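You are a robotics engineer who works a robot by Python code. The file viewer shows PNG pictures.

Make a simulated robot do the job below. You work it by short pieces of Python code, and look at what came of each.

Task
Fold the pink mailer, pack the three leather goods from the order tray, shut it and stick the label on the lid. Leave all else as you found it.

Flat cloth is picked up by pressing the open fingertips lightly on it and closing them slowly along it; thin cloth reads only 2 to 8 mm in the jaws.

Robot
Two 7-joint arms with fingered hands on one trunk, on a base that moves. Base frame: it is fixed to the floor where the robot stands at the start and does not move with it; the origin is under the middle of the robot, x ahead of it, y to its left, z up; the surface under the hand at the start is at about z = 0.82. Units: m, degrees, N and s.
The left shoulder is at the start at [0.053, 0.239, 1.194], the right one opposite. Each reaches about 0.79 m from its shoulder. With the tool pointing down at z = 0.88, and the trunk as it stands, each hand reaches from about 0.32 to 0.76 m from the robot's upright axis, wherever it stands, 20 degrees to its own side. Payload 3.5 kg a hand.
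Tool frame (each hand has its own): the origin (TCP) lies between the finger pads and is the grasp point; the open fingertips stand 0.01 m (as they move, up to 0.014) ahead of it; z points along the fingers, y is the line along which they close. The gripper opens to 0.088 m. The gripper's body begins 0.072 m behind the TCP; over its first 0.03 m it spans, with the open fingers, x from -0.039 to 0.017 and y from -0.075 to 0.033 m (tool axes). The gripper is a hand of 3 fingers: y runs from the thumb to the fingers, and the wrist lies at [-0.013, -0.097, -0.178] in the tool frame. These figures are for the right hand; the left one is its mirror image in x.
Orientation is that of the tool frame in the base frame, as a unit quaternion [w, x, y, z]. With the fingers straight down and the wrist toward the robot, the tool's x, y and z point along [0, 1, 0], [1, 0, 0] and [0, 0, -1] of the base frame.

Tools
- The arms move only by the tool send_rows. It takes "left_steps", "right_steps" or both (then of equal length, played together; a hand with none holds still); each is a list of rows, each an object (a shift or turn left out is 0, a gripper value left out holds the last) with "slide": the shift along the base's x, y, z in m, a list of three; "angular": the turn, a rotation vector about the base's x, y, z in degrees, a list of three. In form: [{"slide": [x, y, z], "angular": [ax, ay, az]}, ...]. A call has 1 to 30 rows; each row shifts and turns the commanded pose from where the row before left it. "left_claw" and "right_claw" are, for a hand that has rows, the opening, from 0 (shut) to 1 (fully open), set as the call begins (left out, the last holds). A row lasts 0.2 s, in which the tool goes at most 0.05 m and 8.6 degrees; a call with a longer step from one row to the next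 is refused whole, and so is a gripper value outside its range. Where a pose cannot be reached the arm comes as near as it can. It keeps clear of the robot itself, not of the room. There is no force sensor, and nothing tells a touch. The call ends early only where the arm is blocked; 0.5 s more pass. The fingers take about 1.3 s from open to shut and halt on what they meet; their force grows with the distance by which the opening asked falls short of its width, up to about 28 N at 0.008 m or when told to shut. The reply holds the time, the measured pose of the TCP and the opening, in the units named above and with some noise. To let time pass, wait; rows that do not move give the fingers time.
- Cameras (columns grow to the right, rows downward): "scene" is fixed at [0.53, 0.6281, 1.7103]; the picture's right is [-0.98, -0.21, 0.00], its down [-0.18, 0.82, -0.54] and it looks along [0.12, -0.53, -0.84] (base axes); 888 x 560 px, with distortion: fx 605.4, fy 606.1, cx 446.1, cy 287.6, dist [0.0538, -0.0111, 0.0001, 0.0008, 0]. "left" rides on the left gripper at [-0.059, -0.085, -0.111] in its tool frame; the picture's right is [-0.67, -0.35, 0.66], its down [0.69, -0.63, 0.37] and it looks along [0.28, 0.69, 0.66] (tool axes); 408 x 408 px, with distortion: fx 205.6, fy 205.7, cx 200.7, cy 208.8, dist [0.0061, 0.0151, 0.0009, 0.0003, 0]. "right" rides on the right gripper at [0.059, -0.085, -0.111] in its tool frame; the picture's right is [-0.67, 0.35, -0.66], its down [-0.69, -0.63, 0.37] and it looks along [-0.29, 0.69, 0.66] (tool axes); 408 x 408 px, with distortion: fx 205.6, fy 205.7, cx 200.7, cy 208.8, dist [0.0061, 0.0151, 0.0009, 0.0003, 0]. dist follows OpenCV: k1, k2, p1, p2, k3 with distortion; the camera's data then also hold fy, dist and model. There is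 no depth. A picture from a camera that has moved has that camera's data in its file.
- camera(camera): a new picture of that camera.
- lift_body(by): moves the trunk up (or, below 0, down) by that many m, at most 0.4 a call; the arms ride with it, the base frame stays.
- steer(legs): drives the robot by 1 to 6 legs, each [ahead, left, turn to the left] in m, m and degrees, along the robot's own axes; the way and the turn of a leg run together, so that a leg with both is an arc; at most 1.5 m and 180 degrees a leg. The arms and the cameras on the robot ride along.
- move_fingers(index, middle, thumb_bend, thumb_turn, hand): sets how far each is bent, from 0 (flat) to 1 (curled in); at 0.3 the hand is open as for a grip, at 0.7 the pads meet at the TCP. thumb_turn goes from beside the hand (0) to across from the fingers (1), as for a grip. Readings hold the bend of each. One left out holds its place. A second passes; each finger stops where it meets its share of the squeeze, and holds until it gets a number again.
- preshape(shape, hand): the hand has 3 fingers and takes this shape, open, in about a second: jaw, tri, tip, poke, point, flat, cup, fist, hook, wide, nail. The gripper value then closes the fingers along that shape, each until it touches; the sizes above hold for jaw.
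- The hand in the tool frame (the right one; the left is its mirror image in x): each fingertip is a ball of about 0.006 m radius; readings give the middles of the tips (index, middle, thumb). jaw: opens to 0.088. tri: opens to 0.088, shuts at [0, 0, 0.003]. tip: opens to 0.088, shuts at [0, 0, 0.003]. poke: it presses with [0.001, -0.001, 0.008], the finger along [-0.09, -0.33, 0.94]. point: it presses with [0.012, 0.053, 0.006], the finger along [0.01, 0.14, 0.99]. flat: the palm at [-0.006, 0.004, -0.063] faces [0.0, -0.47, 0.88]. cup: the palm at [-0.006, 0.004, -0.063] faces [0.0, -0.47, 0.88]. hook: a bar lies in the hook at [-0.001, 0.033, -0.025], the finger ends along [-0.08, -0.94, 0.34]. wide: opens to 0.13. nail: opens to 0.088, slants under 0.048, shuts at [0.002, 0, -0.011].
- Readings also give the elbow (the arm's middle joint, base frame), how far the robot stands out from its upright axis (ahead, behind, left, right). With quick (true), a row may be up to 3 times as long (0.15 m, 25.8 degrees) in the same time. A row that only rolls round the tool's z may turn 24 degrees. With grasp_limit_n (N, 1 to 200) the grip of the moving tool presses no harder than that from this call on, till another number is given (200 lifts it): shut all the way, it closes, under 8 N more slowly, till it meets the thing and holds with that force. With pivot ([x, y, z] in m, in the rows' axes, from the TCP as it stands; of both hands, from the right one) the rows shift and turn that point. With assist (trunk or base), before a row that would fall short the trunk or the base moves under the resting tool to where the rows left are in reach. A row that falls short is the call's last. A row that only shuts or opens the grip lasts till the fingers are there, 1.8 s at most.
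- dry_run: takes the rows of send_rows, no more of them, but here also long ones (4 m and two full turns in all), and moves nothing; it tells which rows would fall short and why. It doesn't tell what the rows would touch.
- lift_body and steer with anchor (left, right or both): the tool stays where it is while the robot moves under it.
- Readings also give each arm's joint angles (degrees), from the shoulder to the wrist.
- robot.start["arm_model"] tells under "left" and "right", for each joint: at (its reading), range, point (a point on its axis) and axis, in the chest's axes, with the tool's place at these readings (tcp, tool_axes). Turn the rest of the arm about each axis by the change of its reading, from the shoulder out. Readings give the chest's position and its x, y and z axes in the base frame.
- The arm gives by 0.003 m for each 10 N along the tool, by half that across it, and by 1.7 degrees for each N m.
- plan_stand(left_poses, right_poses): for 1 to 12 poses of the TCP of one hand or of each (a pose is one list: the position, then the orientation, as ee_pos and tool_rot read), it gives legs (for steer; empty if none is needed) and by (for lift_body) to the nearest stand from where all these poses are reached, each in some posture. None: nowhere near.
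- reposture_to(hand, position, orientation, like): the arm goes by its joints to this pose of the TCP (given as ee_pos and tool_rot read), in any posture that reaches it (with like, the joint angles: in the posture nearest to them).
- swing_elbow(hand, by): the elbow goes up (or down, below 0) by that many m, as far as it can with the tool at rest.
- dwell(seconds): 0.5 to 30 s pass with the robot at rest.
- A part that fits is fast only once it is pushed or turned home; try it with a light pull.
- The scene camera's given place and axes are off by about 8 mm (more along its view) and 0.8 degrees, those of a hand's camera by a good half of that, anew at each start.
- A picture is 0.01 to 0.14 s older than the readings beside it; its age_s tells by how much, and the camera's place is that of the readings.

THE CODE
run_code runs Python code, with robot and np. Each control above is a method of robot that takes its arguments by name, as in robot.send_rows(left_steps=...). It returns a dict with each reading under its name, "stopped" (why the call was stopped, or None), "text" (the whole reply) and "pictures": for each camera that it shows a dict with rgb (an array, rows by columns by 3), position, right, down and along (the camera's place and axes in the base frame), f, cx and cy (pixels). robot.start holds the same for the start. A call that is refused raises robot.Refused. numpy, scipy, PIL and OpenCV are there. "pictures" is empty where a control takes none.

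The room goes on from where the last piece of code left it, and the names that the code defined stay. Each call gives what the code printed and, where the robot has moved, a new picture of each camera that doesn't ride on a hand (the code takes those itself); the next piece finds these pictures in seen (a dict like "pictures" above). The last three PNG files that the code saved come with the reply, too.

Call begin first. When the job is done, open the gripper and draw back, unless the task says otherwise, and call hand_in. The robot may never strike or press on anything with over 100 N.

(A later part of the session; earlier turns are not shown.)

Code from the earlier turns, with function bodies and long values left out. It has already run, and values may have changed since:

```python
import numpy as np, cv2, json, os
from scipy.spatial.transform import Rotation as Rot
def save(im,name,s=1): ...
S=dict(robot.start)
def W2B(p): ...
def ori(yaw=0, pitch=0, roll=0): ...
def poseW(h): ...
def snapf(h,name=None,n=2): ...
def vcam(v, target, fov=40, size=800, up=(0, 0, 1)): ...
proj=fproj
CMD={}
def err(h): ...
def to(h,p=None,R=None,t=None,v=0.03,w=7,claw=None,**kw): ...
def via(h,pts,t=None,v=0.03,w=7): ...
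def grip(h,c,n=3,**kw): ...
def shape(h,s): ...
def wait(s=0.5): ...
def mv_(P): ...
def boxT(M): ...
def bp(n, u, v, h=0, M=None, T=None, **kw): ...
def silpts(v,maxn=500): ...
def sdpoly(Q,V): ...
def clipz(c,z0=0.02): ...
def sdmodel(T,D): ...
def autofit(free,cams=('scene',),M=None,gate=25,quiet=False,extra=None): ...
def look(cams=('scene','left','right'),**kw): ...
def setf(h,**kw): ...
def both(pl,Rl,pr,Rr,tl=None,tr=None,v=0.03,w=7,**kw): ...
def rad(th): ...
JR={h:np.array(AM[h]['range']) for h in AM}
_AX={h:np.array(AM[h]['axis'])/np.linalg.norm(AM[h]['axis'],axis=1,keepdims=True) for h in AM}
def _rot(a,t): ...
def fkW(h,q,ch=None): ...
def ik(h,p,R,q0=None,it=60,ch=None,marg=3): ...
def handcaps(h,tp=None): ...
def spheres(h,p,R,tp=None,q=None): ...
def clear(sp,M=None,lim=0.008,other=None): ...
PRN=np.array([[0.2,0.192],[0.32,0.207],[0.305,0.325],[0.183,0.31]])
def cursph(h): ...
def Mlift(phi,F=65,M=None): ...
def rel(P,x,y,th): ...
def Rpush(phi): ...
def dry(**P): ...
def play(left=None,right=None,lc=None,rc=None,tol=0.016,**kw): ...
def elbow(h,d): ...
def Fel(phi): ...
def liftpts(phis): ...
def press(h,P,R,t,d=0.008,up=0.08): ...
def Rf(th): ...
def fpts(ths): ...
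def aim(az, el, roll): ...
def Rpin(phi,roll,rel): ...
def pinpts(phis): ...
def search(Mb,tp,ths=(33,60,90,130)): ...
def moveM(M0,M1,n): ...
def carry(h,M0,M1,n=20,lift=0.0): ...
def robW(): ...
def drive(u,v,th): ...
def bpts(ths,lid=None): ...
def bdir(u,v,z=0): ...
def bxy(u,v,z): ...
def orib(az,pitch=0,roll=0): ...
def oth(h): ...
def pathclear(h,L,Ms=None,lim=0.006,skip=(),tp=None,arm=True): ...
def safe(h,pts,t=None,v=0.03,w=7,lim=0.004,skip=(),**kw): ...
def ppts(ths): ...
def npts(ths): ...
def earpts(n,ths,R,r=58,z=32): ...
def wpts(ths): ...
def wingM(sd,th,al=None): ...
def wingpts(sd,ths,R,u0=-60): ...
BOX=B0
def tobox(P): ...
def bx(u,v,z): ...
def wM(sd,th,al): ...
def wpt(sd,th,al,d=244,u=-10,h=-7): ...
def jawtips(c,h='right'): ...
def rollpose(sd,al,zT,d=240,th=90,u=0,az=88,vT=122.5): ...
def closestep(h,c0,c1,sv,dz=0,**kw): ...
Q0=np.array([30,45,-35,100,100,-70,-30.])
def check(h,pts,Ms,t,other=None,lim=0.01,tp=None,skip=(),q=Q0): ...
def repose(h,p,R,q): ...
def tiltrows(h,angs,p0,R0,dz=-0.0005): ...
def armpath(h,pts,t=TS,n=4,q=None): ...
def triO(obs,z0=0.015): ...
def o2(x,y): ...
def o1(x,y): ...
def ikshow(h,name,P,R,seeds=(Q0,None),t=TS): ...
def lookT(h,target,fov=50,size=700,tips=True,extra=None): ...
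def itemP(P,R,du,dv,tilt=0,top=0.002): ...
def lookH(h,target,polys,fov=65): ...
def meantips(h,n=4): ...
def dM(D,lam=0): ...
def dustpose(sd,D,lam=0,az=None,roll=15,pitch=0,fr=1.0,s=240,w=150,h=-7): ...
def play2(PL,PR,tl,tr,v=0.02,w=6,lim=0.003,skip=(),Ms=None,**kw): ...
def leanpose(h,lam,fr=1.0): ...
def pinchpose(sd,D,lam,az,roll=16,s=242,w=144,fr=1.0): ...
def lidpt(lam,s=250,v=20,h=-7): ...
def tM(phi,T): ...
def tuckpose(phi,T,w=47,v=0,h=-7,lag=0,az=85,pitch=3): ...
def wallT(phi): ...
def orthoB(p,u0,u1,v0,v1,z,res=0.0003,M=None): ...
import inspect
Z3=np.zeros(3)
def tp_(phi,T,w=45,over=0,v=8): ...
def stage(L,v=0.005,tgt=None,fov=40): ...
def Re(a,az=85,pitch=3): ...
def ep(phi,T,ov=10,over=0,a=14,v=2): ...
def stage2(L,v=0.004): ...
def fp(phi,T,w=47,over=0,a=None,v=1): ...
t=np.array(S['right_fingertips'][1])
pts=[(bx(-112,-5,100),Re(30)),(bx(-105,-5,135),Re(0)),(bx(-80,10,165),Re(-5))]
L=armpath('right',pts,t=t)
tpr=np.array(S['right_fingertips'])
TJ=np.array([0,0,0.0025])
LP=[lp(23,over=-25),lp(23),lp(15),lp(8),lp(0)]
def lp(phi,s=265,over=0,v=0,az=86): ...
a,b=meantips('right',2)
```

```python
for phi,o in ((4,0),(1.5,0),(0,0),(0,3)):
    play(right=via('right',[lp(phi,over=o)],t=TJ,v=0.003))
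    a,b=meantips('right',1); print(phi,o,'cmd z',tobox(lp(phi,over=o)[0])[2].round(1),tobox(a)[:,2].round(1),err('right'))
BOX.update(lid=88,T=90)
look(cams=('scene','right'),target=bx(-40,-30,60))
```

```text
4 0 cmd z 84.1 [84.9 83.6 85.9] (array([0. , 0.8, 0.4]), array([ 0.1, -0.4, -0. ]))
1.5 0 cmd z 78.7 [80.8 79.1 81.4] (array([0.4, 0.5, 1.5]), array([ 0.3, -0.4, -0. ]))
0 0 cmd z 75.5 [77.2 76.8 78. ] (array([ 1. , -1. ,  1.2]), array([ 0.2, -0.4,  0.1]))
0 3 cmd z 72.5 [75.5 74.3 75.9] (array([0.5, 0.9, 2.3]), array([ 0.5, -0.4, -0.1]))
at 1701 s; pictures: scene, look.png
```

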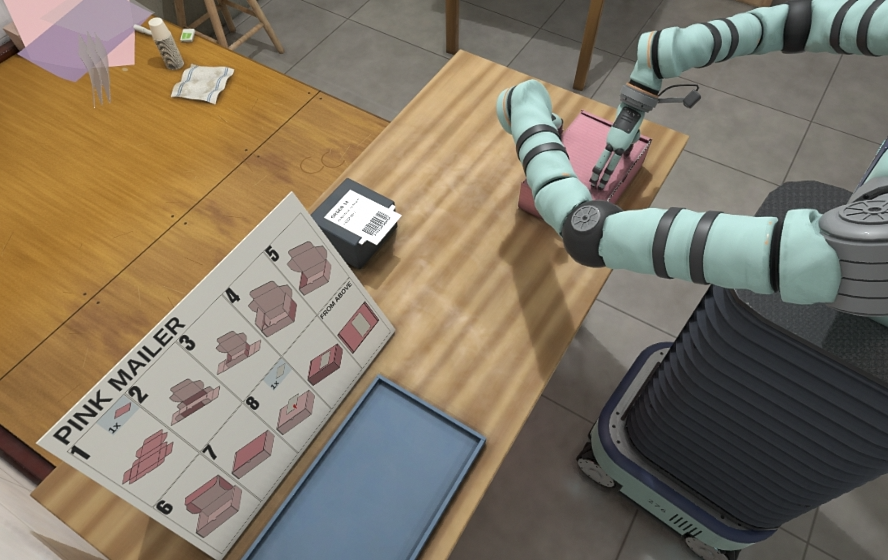

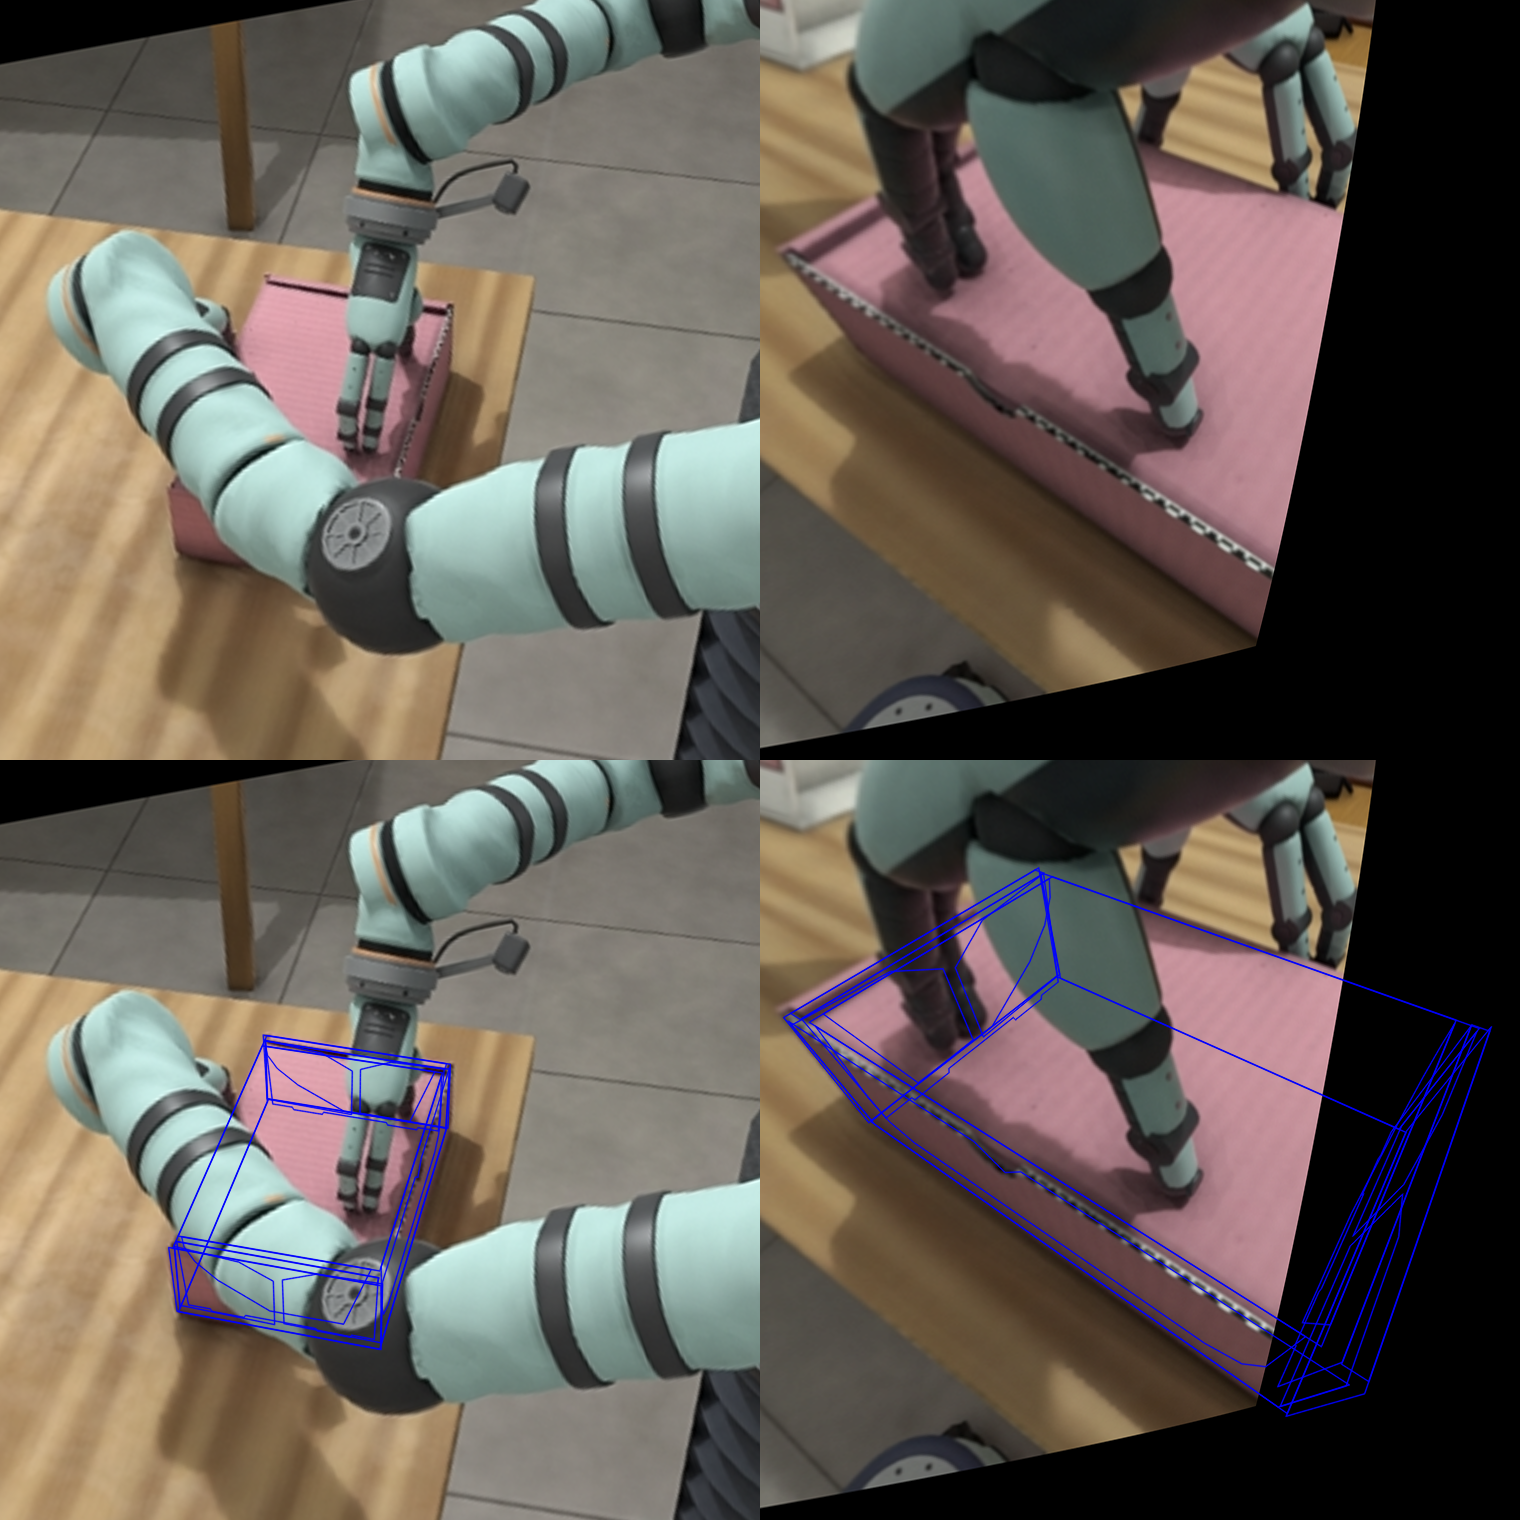

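```python
play(right=via('right',[lp(0,over=-12)],t=TJ,v=0.004))
p,R=CMD['left']
to('left',p+bdir(0.012,0,0),R,v=0.005)
play(right=via('right',[(bx(-60,-30,150),orib(86,0,0))],t=TJ,v=0.02),left=via('left',[(p+bdir(0.012,0,0.09),R)],t=Z3,v=0.02))
wait(2)
look(target=bx(-10,0,60))
```

```text
at 1717 s; pictures: scene, look.png
```

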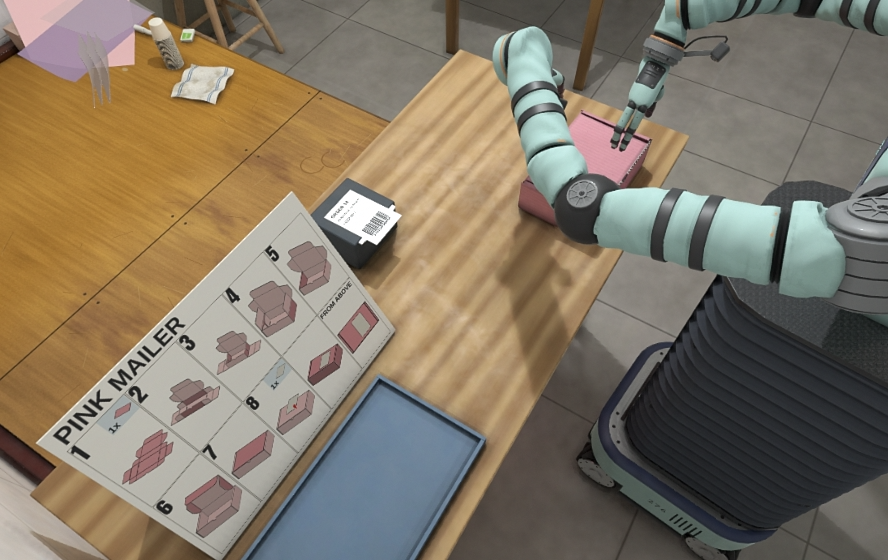

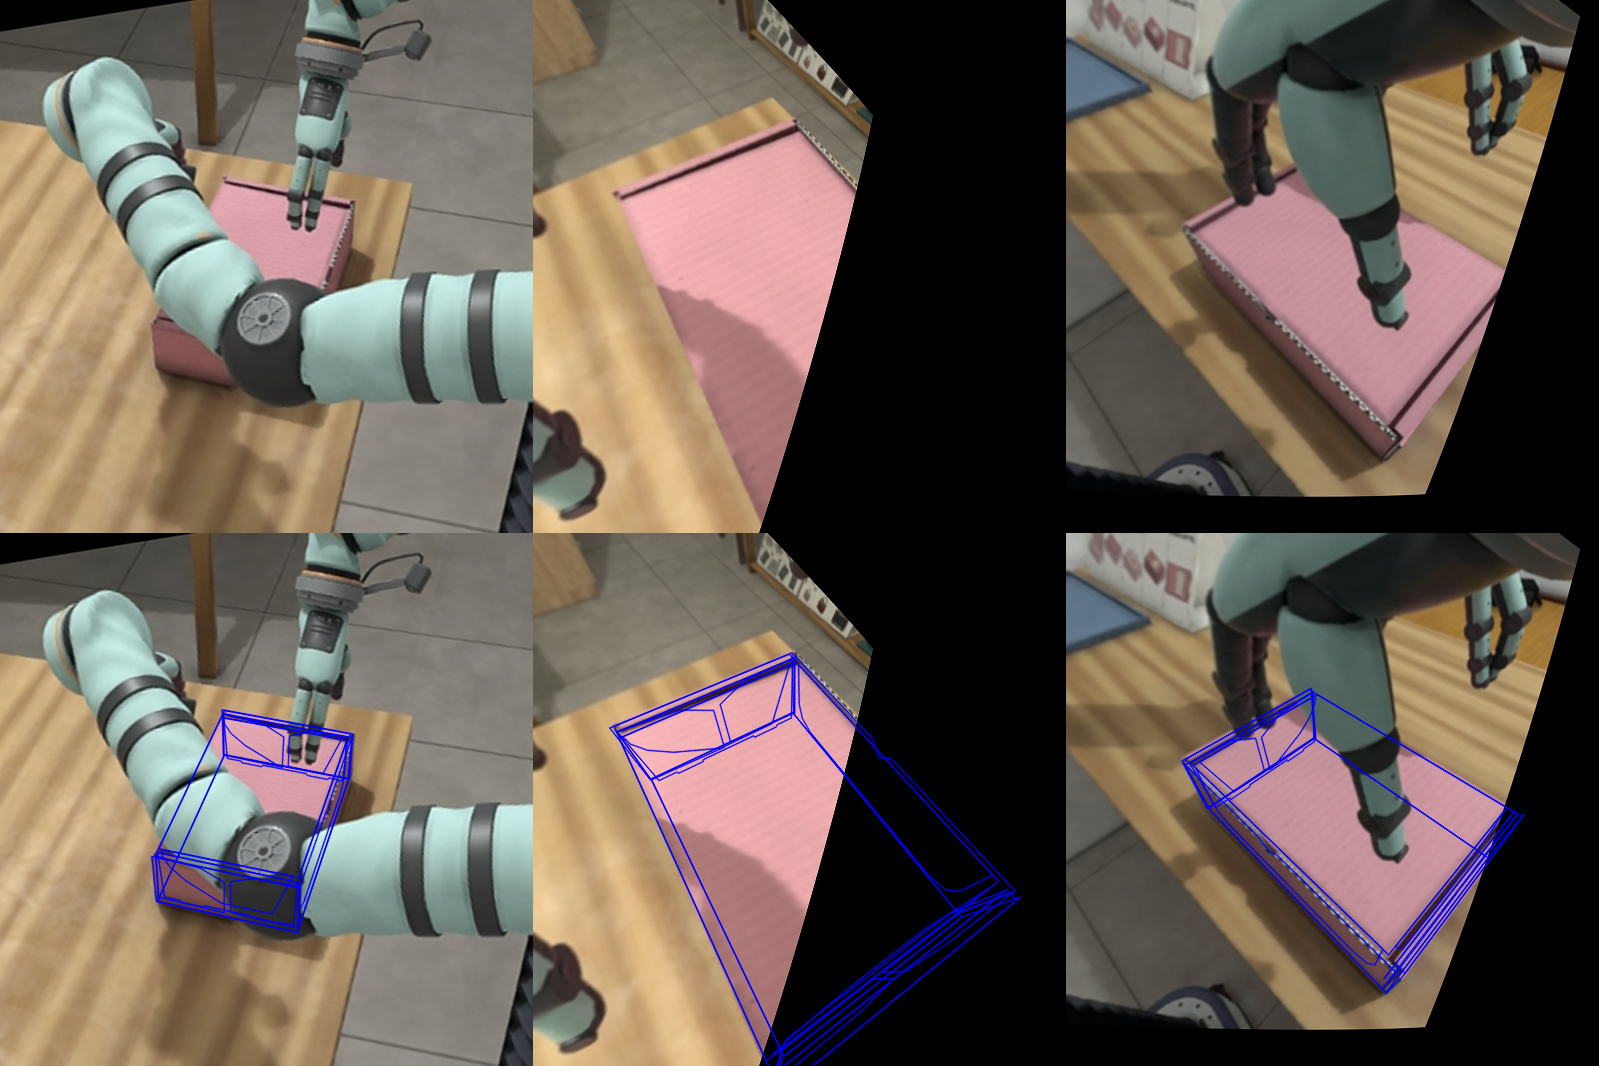

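```python
BOX.update(lid=88.5,T=90)
ps=snapf('scene')
q1=vcam(ps,np.array([0.25,0.25,0.06]),fov=11,size=780)
im=ps['rgb']
c=cv2.resize(im[290:450,255:405],None,fx=5,fy=780/160,interpolation=cv2.INTER_CUBIC)
save(np.hstack([q1['rgb'],c[:780]]),'look.png')
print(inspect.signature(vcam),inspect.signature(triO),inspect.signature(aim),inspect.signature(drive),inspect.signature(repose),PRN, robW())
```

```text
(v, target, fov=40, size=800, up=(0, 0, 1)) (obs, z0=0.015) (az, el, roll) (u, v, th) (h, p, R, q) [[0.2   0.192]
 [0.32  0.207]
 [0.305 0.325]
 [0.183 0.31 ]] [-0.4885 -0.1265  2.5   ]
at 1720 s; pictures: look.png
```

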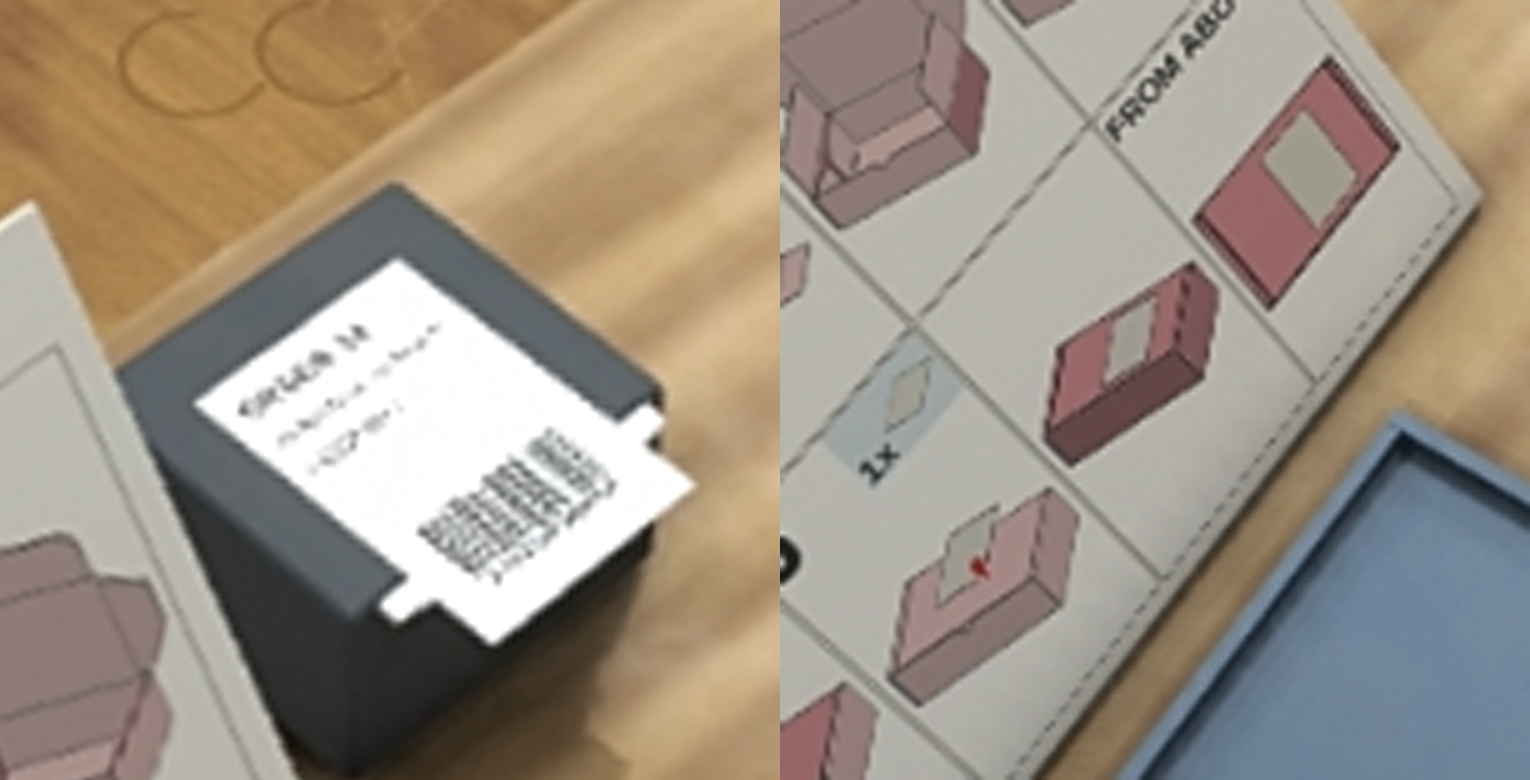

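```python
print(poseW('left')[0],S['left_joints'] if 'left_joints' in S else [k for k in S if 'joint' in k])
pts=[(np.array([0.06,0.0,0.17]),ori(-60,0,0)),(np.array([0.05,0.10,0.18]),ori(-25,5,0)),(np.array([0.07,0.17,0.17]),ori(0,10,0))]
L=armpath('left',pts,t=Z3,n=3)
print(pathclear('left',L,lim=0.025))
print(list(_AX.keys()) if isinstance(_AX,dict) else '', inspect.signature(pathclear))
```

```text
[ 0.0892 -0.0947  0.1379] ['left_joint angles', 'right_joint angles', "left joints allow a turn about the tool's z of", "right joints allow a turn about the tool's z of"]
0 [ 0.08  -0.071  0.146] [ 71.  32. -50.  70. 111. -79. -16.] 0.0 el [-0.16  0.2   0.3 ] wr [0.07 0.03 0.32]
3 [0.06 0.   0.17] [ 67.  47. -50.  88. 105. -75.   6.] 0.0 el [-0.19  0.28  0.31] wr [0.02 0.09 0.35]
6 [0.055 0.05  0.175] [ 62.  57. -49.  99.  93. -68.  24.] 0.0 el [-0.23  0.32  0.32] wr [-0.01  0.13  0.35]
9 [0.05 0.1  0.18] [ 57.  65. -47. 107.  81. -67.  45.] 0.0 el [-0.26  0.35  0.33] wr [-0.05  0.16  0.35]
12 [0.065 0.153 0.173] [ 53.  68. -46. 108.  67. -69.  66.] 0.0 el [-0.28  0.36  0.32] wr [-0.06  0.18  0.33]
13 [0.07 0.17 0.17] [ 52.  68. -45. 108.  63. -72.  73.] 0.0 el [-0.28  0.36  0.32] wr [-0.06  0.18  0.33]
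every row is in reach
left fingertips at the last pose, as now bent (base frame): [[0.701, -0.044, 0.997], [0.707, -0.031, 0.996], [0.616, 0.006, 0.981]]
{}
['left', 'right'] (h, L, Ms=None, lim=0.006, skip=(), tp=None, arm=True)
at 1722 s; pictures: scene
```

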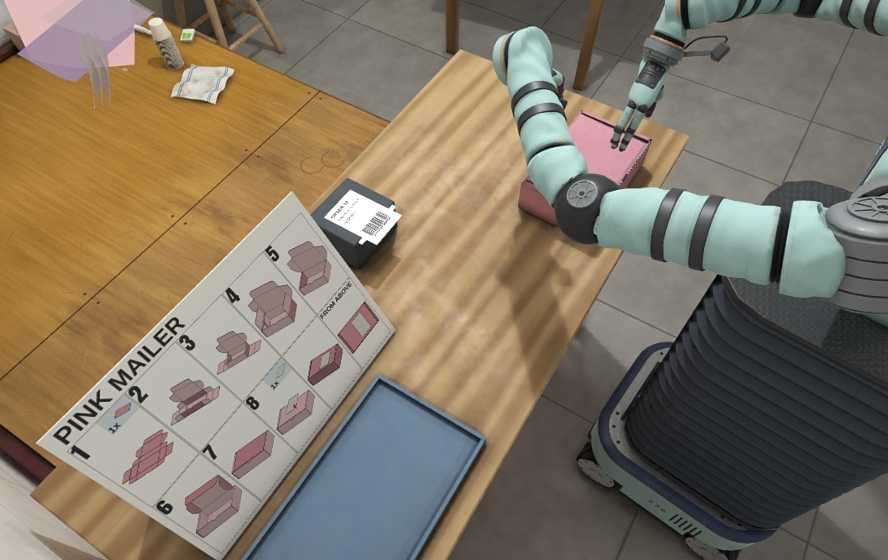

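```python
pts=[(np.array([0.06,0.0,0.17]),ori(-60,0,0)),(np.array([0.05,0.10,0.18]),ori(-25,5,0)),(np.array([0.09,0.16,0.17]),ori(-12,5,0))]
safe('left',pts,t=Z3,v=0.03,lim=0.025)
pl1=snapf('left'); ps=snapf('scene')
TL=np.array([0.23,0.25,0.07])
ql1=vcam(pl1,TL,fov=45,size=780); qs=vcam(ps,TL,fov=11,size=780)
save(np.hstack([ql1['rgb'],qs['rgb']]),'look.png')
```

```text
at 1730 s; pictures: scene, look.png
```

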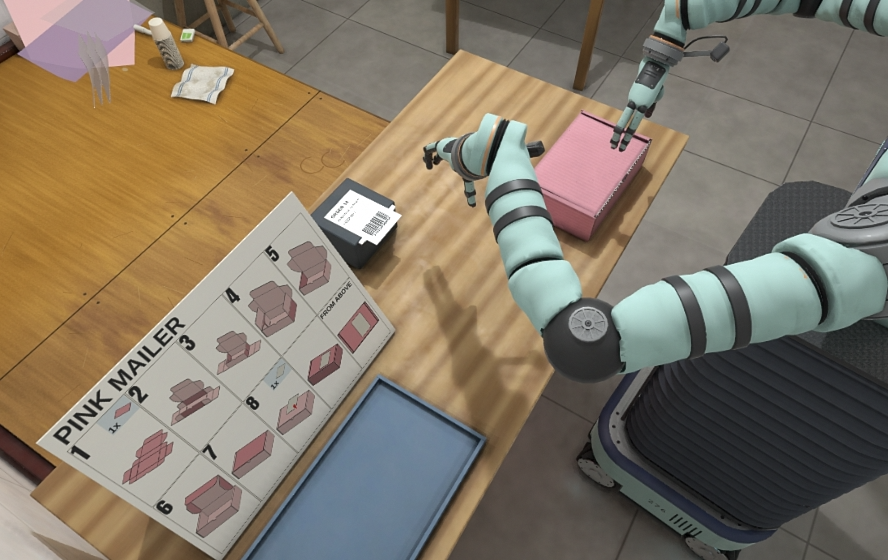

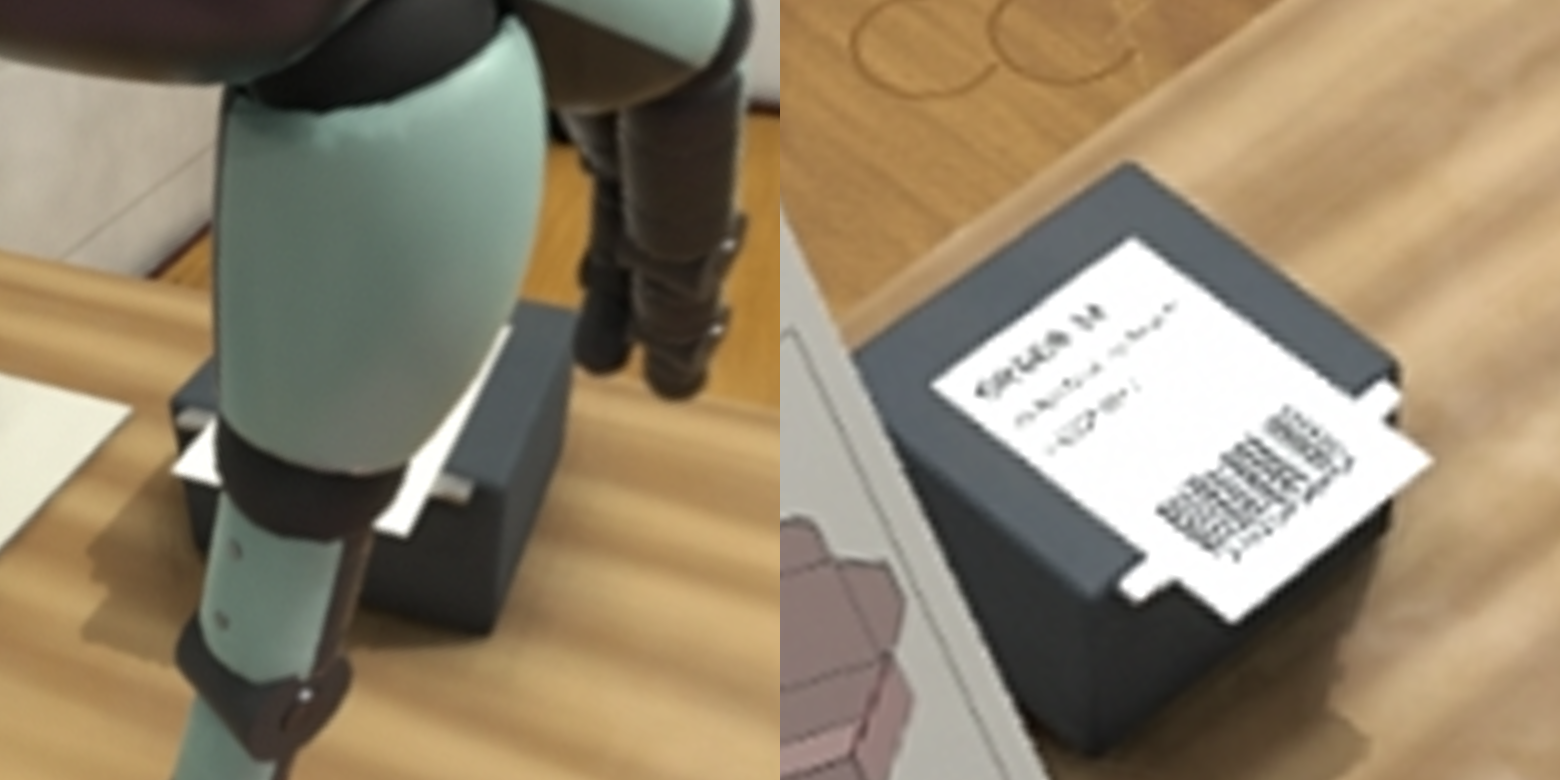

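```python
for nm,a,b in (('NL',(172,472),(456,624)),('NR',(409,536),(654,461)),('FR',(510,326),(355,236)),('baseR',(490,635),(612,535)),('barR',(473,490),(618,397))):
    print(nm,triO([(ql1,a),(qs,b)],z0=0.07))
grip('left',0.1,n=6)
safe('left',[(np.array([0.13,0.27,0.16]),ori(-10,-5,0))],t=Z3,v=0.03,lim=0.025)
pl2=snapf('left'); ql2=vcam(pl2,TL,fov=50,size=780)
safe('left',[(np.array([0.10,0.12,0.13]),ori(-25,5,0))],t=Z3,v=0.03,lim=0.025)
pl3=snapf('left'); ql3=vcam(pl3,TL,fov=45,size=780)
save(np.hstack([ql2['rgb'],ql3['rgb']]),'look.png')
```

```text
NL (array([0.7431, 2.1594, 0.5871]), [319.4, 319.4])
NR (array([1.3119, 1.8402, 0.5871]), [319.2, 319.2])
FR (array([-29.9214, -18.955 ,   0.6292]), [350.8, 350.8])
baseR (array([2.0218, 2.7401, 0.5865]), [318.7, 318.7])
barR (array([1.9645, 2.1555, 0.5865]), [318.8, 318.8])
at 1744 s; pictures: scene, look.png
```

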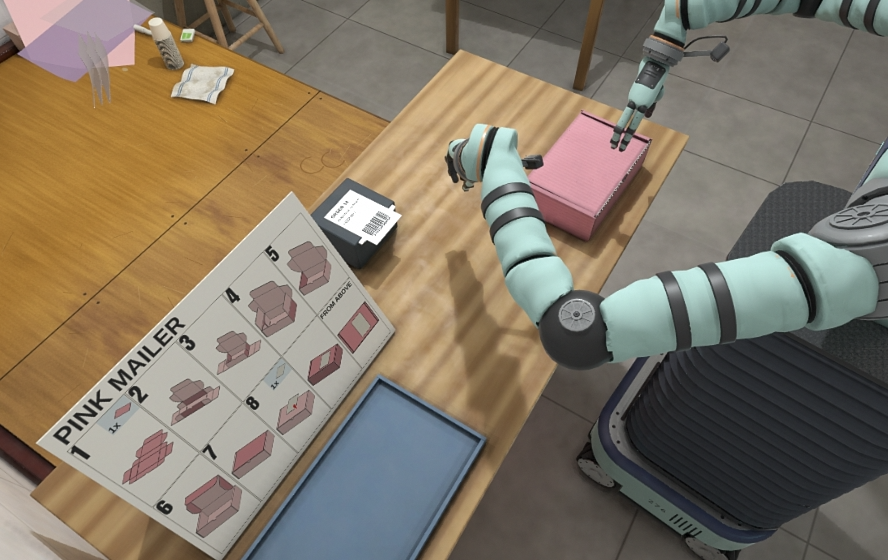

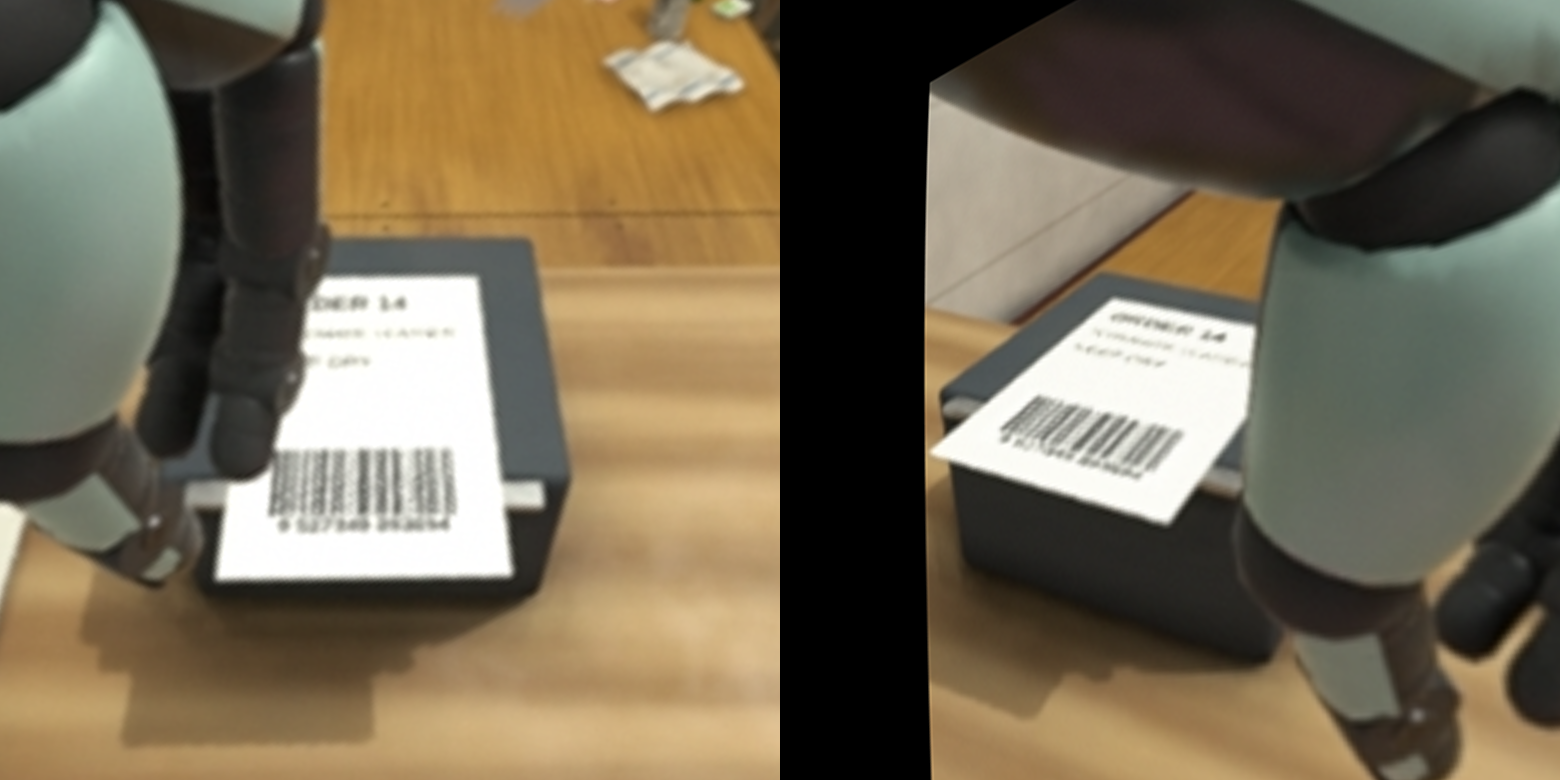

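```python
from scipy.optimize import least_squares
def triP(obs,x0=(0.2,0.25,0.07)):
    f=lambda X: np.concatenate([(proj(q,W2B(np.array([X])))[0]-np.array(uv))/q['f']*np.linalg.norm(W2B(X)-q['position']) for q,uv in obs])
    s=least_squares(f,np.array(x0,float)); return s.x,(s.fun*1000).round(1)
OB={'NL':[(ql1,(172,472)),(qs,(456,624)),(ql2,(215,579)),(ql3,(150,455))],
'NR':[(ql1,(409,536)),(qs,(654,461)),(ql2,(513,576)),(ql3,(391,524))],
'FR':[(ql1,(510,326)),(qs,(355,236)),(ql2,(477,276))],
'FL':[(qs,(151,383)),(ql3,(331,298))],
'baseR':[(ql1,(490,635)),(qs,(612,535)),(ql2,(538,594)),(ql3,(488,662))],
'barR':[(ql1,(470,500)),(qs,(620,400)),(ql2,(545,507))],
'topFR':[(ql1,(578,310)),(qs,(347,160)),(ql2,(530,239))]}
LC={}
for k,o in OB.items():
    X,e=triP(o); LC[k]=X; print(k,(X*1000).round(1),e)
    o2=[x for x in o if x[0] is not qs]
    if len(o2)>1: print('   hand only',(triP(o2)[0]*1000).round(1),triP(o2)[1])
print('w',np.linalg.norm(LC['NL']-LC['NR']),'l',np.linalg.norm(LC['FR']-LC['NR']),np.linalg.norm(LC['FL']-LC['NL']))
d=LC['FR']-LC['NR']; print(np.degrees(np.arctan2(d[1],d[0]))); d=LC['NL']-LC['NR']; print(np.degrees(np.arctan2(d[1],d[0]))-90)
```

```text
NL [155.7 285.4  73.7] [-0.   0.6 -1.2 -1.3  0.4  1.1 -0.5 -0.3]
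   hand only [157.4 286.8  72.2] [ 0.3  0.3 -0.2  0.1 -0.  -0.3]
NR [167.6 209.3  73.1] [-0.1  0.6 -0.6 -1.4 -0.1  0.6 -0.4  0.2]
   hand only [168.3 209.4  73.1] [ 0.2  0.2 -0.1  0.  -0.1 -0.2]
FR [278.5 226.4  76.3] [-0.5  0.2 -0.2 -1.5 -0.2  1.1]
   hand only [280.4 226.4  75.7] [ 0.2 -0.2 -0.1  0.3]
FL [268.  302.5  74.8] [-0.1 -0.6 -0.4  0.4]
baseR [200.8 194.3   0.5] [-0.5  1.4 -1.4 -4.  -0.7  1.2 -0.8  1. ]
   hand only [201.3 193.9   1.8] [ 0.2  0.3 -0.1  0.  -0.1 -0.3]
barR [191.4 201.4  70.8] [-0.3  0.8 -0.4 -1.7 -0.5  0.7]
   hand only [191.5 201.1  71.9] [ 0. -0. -0.  0.]
topFR [305.4 208.9  73.4] [-0.3  0.6  0.2 -1.5 -0.7  0.5]
   hand only [304.5 208.4  74.7] [ 0. -0. -0.  0.]
w 0.07706543447387293 l 0.11223542568047597 0.1135400938249968
8.736384319080466
8.892225502326042
at 1744 s; pictures: none, as the robot has not moved
```

```python
print(JR)
LN=(LC['NL']+LC['NR'])/2; LN[2]=0.073; LYAW=8.8
ld=np.array([np.cos(np.radians(LYAW)),np.sin(np.radians(LYAW)),0]); lv=np.array([-ld[1],ld[0],0])
PG=LN+0.012*ld
print(PG, S['left_joint angles'],S['right_joint angles'])
rng=np.random.default_rng(0)
def ikall(h,p,R,n=25):
    out=[]
    for i in range(n):
        q0=Q0+rng.normal(size=7)*[20,20,30,20,80,50,50]
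        q,e=ik(h,p,R,q0)
        if e<0.002 and not any(np.abs(q-o).max()<25 for o in out): out.append(q)
    return out
for nm,R in (('a60',ori(LYAW,60,0)),('a70',ori(LYAW,70,0)),('c90',ori(LYAW,90,0)*Rot.from_euler('z',180,degrees=True)),('c75',ori(LYAW,75,0)*Rot.from_euler('z',180,degrees=True)),('c90az-30',ori(LYAW-30,90,0)*Rot.from_euler('z',180,degrees=True))):
    for h in ('left',):
        print(nm,h,R.as_matrix().round(2).T.tolist())
        for q in ikall(h,PG,R): 
            J=fkW(h,q)[2]; print('   ',q.round(),'el',J[3].round(2),'wr',J[5].round(2))
```

```text
{'left': array([[ -66.,  170.],
       [ -23.,  147.],
       [-147.,  147.],
       [   2.,  144.],
       [-164.,  164.],
       [-164.,  164.],
       [-172.,  172.]]), 'right': array([[ -66.,  170.],
       [ -23.,  147.],
       [-147.,  147.],
       [   2.,  144.],
       [-164.,  164.],
       [-164.,  164.],
       [-172.,  172.]])}
[0.1735 0.2492 0.073 ] [56.3, 57.9, -47.9, 91.0, 80.1, -60.1, 31.7] [60.8, 44.9, -50.0, 109.1, 109.0, -80.4, 0.1]
a60 left [[-0.15, 0.99, 0.0], [0.49, 0.08, 0.87], [0.86, 0.13, -0.5]]
    [28. 12. 13. 66. -9.  9. 12.] el [-0.31  0.17  0.11] wr [-0.03  0.23  0.08]
    [  82.   40. -144.   66.    5.  -89. -162.] el [-0.16  0.24  0.33] wr [-0.03  0.23  0.08]
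    [ 37.  44. -47.  67.  95.  45. -57.] el [-0.28  0.3   0.19] wr [-0.03  0.23  0.08]
    [  36.   -4.   43.   66.  102.  -26. -108.] el [-0.28  0.1   0.12] wr [-0.03  0.23  0.08]
    [ 27.  16.   6.  66.  27.  10. -18.] el [-0.31  0.19  0.11] wr [-0.03  0.23  0.08]
    [ 27.  26. -10.  66.  68.  20. -50.] el [-0.31  0.23  0.13] wr [-0.03  0.23  0.08]
    [ 33.  40. -37.  66. -70. -39. 143.] el [-0.29  0.28  0.17] wr [-0.03  0.23  0.08]
    [  28.    9.   17.   66.  154.  -10. -146.] el [-0.31  0.16  0.11] wr [-0.03  0.23  0.08]
    [  58.  -13.   90.   67.   80.  -55. -107.] el [-0.22  0.04  0.18] wr [-0.03  0.23  0.08]
    [ 30.   4.  25.  66. -62.  14.  50.] el [-0.3   0.14  0.11] wr [-0.03  0.23  0.08]
a70 left [[-0.15, 0.99, 0.0], [0.34, 0.05, 0.94], [0.93, 0.14, -0.34]]
    [  39.   -4.   52.   56.  127.  -43. -130.] el [-0.27  0.1   0.13] wr [-0.03  0.23  0.04]
    [ 30.  25. -14.  56.  42.  38. -30.] el [-0.3   0.23  0.13] wr [-0.03  0.23  0.04]
    [  74.   38. -137.   56.    3.  -98. -159.] el [-0.18  0.24  0.29] wr [-0.03  0.23  0.04]
    [ 38.  39. -47.  56. -76. -56. 165.] el [-0.28  0.27  0.18] wr [-0.03  0.23  0.04]
    [ 32.   5.  27.  56. -35.  32.  14.] el [-0.29  0.14  0.11] wr [-0.03  0.23  0.04]
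    [  33.    3.   32.   56.  153.  -33. -145.] el [-0.29  0.13  0.12] wr [-0.03  0.23  0.04]
    [ 48.  45. -73.  57.  89.  70. -47.] el [-0.25  0.29  0.22] wr [-0.03  0.23  0.04]
c90 left [[0.15, -0.99, 0.0], [-0.0, -0.0, -1.0], [0.99, 0.15, -0.0]]
    [ 40.  -3.  36.  77. 161.  61. -37.] el [-0.26  0.1   0.13] wr [-0.    0.21  0.17]
    [ 56.  56. -70.  77.  31. -44. -92.] el [-0.24  0.32  0.28] wr [-0.    0.21  0.17]
    [  34.   33.  -17.   76.   29.  -56. -134.] el [-0.28  0.26  0.16] wr [-0.    0.21  0.17]
    [  75.   57. -101.   77.   26.  -38.  -66.] el [-0.21  0.31  0.34] wr [-0.    0.21  0.17]
    [  34.    8.   17.   76.   20.  -61. -167.] el [-0.28  0.15  0.12] wr [-0.    0.21  0.17]
c75 left [[0.15, -0.99, -0.0], [-0.26, -0.04, -0.97], [0.95, 0.15, -0.26]]
    [  48.   46.  -39.   72.   57.  -66. -124.] el [-0.24  0.3   0.24] wr [0.03 0.21 0.21]
    [  40.   28.   -7.   72.   42.  -79. -141.] el [-0.25  0.23  0.17] wr [0.03 0.21 0.21]
    [  72.   57.  -87.   73.   66.  -44. -107.] el [-0.21  0.31  0.34] wr [0.03 0.21 0.21]
    [ 59. -10.  63.  73.  -2. -77. 169.] el [-0.21  0.05  0.19] wr [0.03 0.21 0.21]
    [ 41.  12.  16.  72. 160.  83. -25.] el [-0.25  0.16  0.15] wr [0.03 0.21 0.21]
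    [  99.   47. -140.   72.   62.  -16.  -80.] el [-0.16  0.24  0.42] wr [0.03 0.21 0.21]
c90az-30 left [[-0.36, -0.93, 0.0], [-0.0, 0.0, -1.0], [0.93, -0.36, -0.0]]
    [ 68.  62. -95.  66.  -9.   7. -79.] el [-0.23  0.33  0.33] wr [0.   0.3  0.17]
    [  72.   61. -102.   66.   22.    8. -107.] el [-0.23  0.33  0.34] wr [0.   0.3  0.17]
    [ 67.  62. -92.  66. 161.  -7. 116.] el [-0.24  0.33  0.33] wr [0.   0.3  0.17]
    [  82.   58. -123.   66.   69.   16. -145.] el [-0.2   0.31  0.37] wr [0.   0.3  0.17]
    [ 56.  61. -72.  66. -73.  15. -33.] el [-0.25  0.34  0.3 ] wr [0.   0.3  0.17]
    [  44.   54.  -44.   66. -101.   30.  -30.] el [-0.27  0.33  0.25] wr [0.   0.3  0.17]
    [ 78.   0. 114.  66.   6. -85. 104.] el [-0.16  0.08  0.27] wr [0.   0.3  0.17]
at 1744 s; pictures: none, as the robot has not moved
```

```python
print('corner',triP([(ql1,(131,410)),(ql2,(26,516))]))
raw=vcam(pl1,np.array([0.12,0.36,0.1]),fov=80,size=780); raw3=vcam(pl2,np.array([0.12,0.36,0.1]),fov=90,size=780)
save(np.hstack([raw['rgb'],raw3['rgb']]),'look.png')
RC=ori(LYAW,90,0)*Rot.from_euler('z',180,degrees=True)
PG=LN+0.009*ld
qa=np.array(S['left_joint angles'])
P1=np.array([0.09,0.19,0.16]); R1=ori(LYAW-5,75,0)*Rot.from_euler('z',180,degrees=True)
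qb,e=ik('left',P1,R1,np.array([56.,56,-60,80,45,-55,-105])); print(qb.round(),e)
o=fkW('left',qa); print([type(x) for x in o],o[0],poseW('left')[0])
FKP=[]
for s in np.linspace(0,1,9)[1:]:
    o=fkW('left',qa+(qb-qa)*s); FKP.append((o[0],o[1])); print(o[0].round(3))
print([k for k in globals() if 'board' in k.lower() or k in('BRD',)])
```

```text
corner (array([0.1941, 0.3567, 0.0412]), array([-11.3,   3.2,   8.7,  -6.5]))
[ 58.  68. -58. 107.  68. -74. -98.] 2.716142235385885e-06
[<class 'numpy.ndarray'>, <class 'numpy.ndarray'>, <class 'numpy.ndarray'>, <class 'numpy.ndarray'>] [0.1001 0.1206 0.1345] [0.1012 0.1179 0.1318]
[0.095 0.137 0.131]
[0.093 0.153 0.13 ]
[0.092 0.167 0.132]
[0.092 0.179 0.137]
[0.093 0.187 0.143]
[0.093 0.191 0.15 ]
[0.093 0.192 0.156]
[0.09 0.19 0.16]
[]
at 1744 s; pictures: look.png
```

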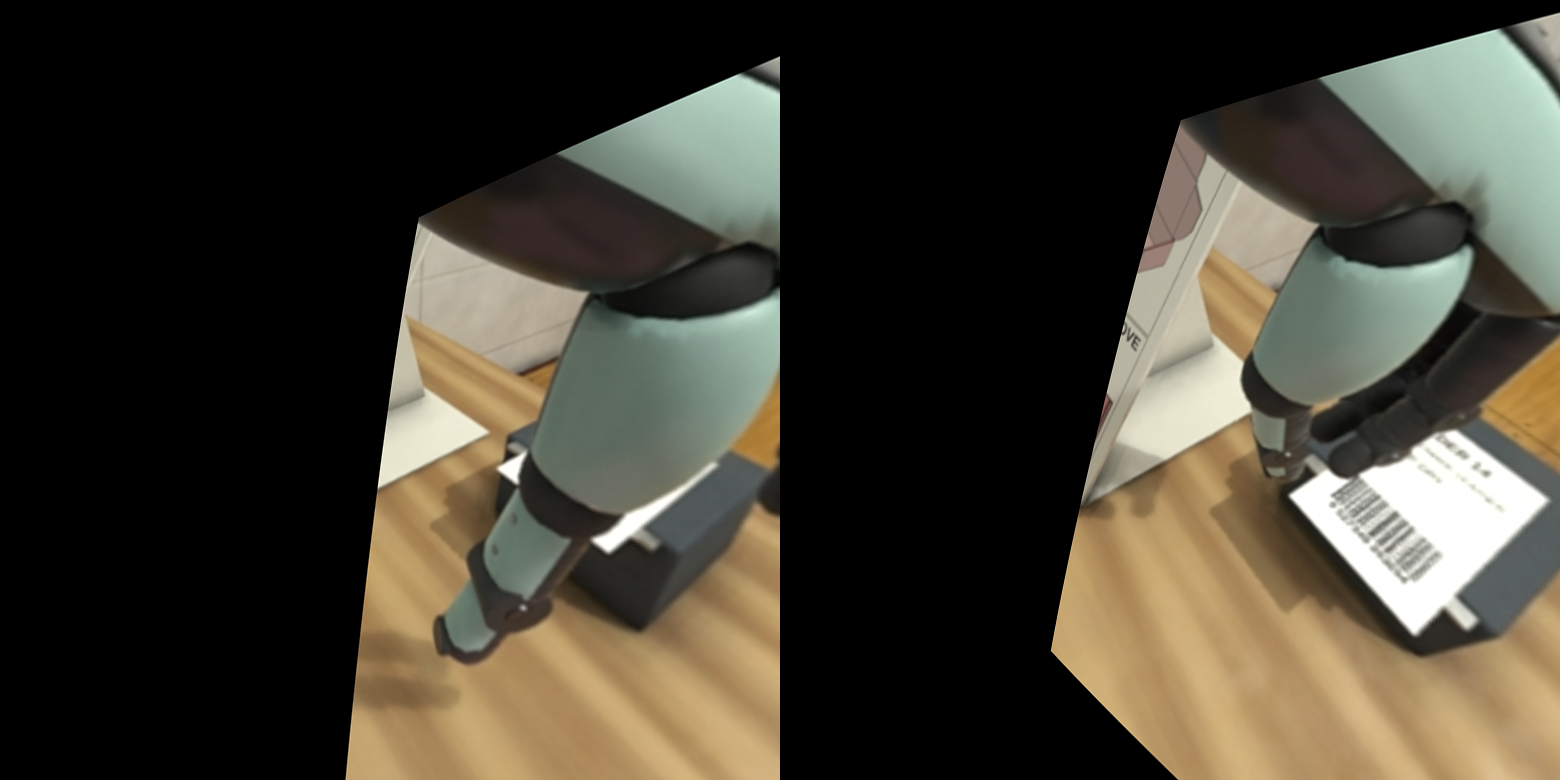

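```python
print('board base',triP([(ps,(395,330)),(raw3,(300,510))],x0=(0.05,0.36,0)))
pts=[(p,Rot.from_matrix(Rm)) for p,Rm in FKP]
print(np.round((pts[-1][1].inv()*R1).magnitude(),3))
pts[-1]=(P1,R1)
L=armpath('left',pts,t=Z3,n=4)
print(pathclear('left',L,lim=0.03))
pre=[(PG-0.06*ld+[0,0,0.04],RC),(PG-0.04*ld,RC)]
check('left',pre+[(PG,RC)],[BOX]*3,Z3,lim=0.06,q=qb)
```

```text
board base (array([ 0.0488,  0.3607, -0.0005]), array([ 0.1,  0. ,  0.1, -0.1]))
0.0
0 [0.098 0.126 0.13 ] [ 57.  58. -49.  91.  80. -60.  26.] 0.0 el [-0.24  0.33  0.3 ] wr [0.   0.18 0.3 ]
4 [0.093 0.148 0.13 ] [ 58.  61. -52.  94.  78. -62.   5.] 0.0 el [-0.25  0.34  0.31] wr [-0.01  0.18  0.3 ]
8 [0.092 0.167 0.132] [ 59.  63. -55.  97.  76. -63. -16.] 0.0 el [-0.25  0.34  0.32] wr [-0.02  0.17  0.3 ]
12 [0.092 0.181 0.139] [ 61.  65. -59. 100.  74. -65. -37.] 0.0 el [-0.25  0.35  0.33] wr [-0.03  0.17  0.3 ]
16 [0.093 0.19  0.148] [ 62.  67. -62. 103.  71. -66. -58.] 0.0 el [-0.26  0.35  0.34] wr [-0.04  0.17  0.3 ]
20 [0.093 0.192 0.156] [ 64.  69. -66. 106.  69. -67. -79.] 0.0 el [-0.26  0.36  0.35] wr [-0.05  0.17  0.3 ]
23 [0.09 0.19 0.16] [ 66.  71. -69. 108.  67. -69. -95.] 0.0 el [-0.26  0.36  0.36] wr [-0.06  0.17  0.3 ]
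every row is in reach
left fingertips at the last pose, as now bent (base frame): [[0.689, -0.004, 0.971], [0.683, -0.017, 0.971], [0.692, -0.01, 0.991]]
{}
[0.111 0.24  0.113] [ 45.  64. -56. 100.  34. -59. -90.] 0.0 {}
[0.131 0.243 0.073] [ 45.  59. -58.  90.  29. -52. -92.] 0.0 {('middle1', 'table'): 36.9, ('middle2', 'table'): 37.9, ('palm', 'table'): 41.0, ('index1', 'table'): 37.6, ('index2', 'table'): 38.6, ('middle2', 'printer'): 46.8, ('thumb2', 'printer'): 47.5, ('index2', 'printer'): 46.9, ('thumb1', 'printer'): 59.8}
[0.171 0.249 0.073] [ 51.  54. -60.  78.  32. -46. -98.] 0.0 {('middle1', 'table'): 36.9, ('middle2', 'table'): 37.9, ('palm', 'table'): 41.0, ('index1', 'table'): 37.6, ('index2', 'table'): 38.6, ('middle1', 'printer'): 33.9, ('middle2', 'printer'): 6.8, ('index1', 'printer'): 34.4, ('thumb0', 'printer'): 49.0, ('thumb1', 'printer'): 22.8, ('thumb2', 'printer'): 8.9, ('index2', 'printer'): 6.9}
at 1746 s; pictures: scene
```

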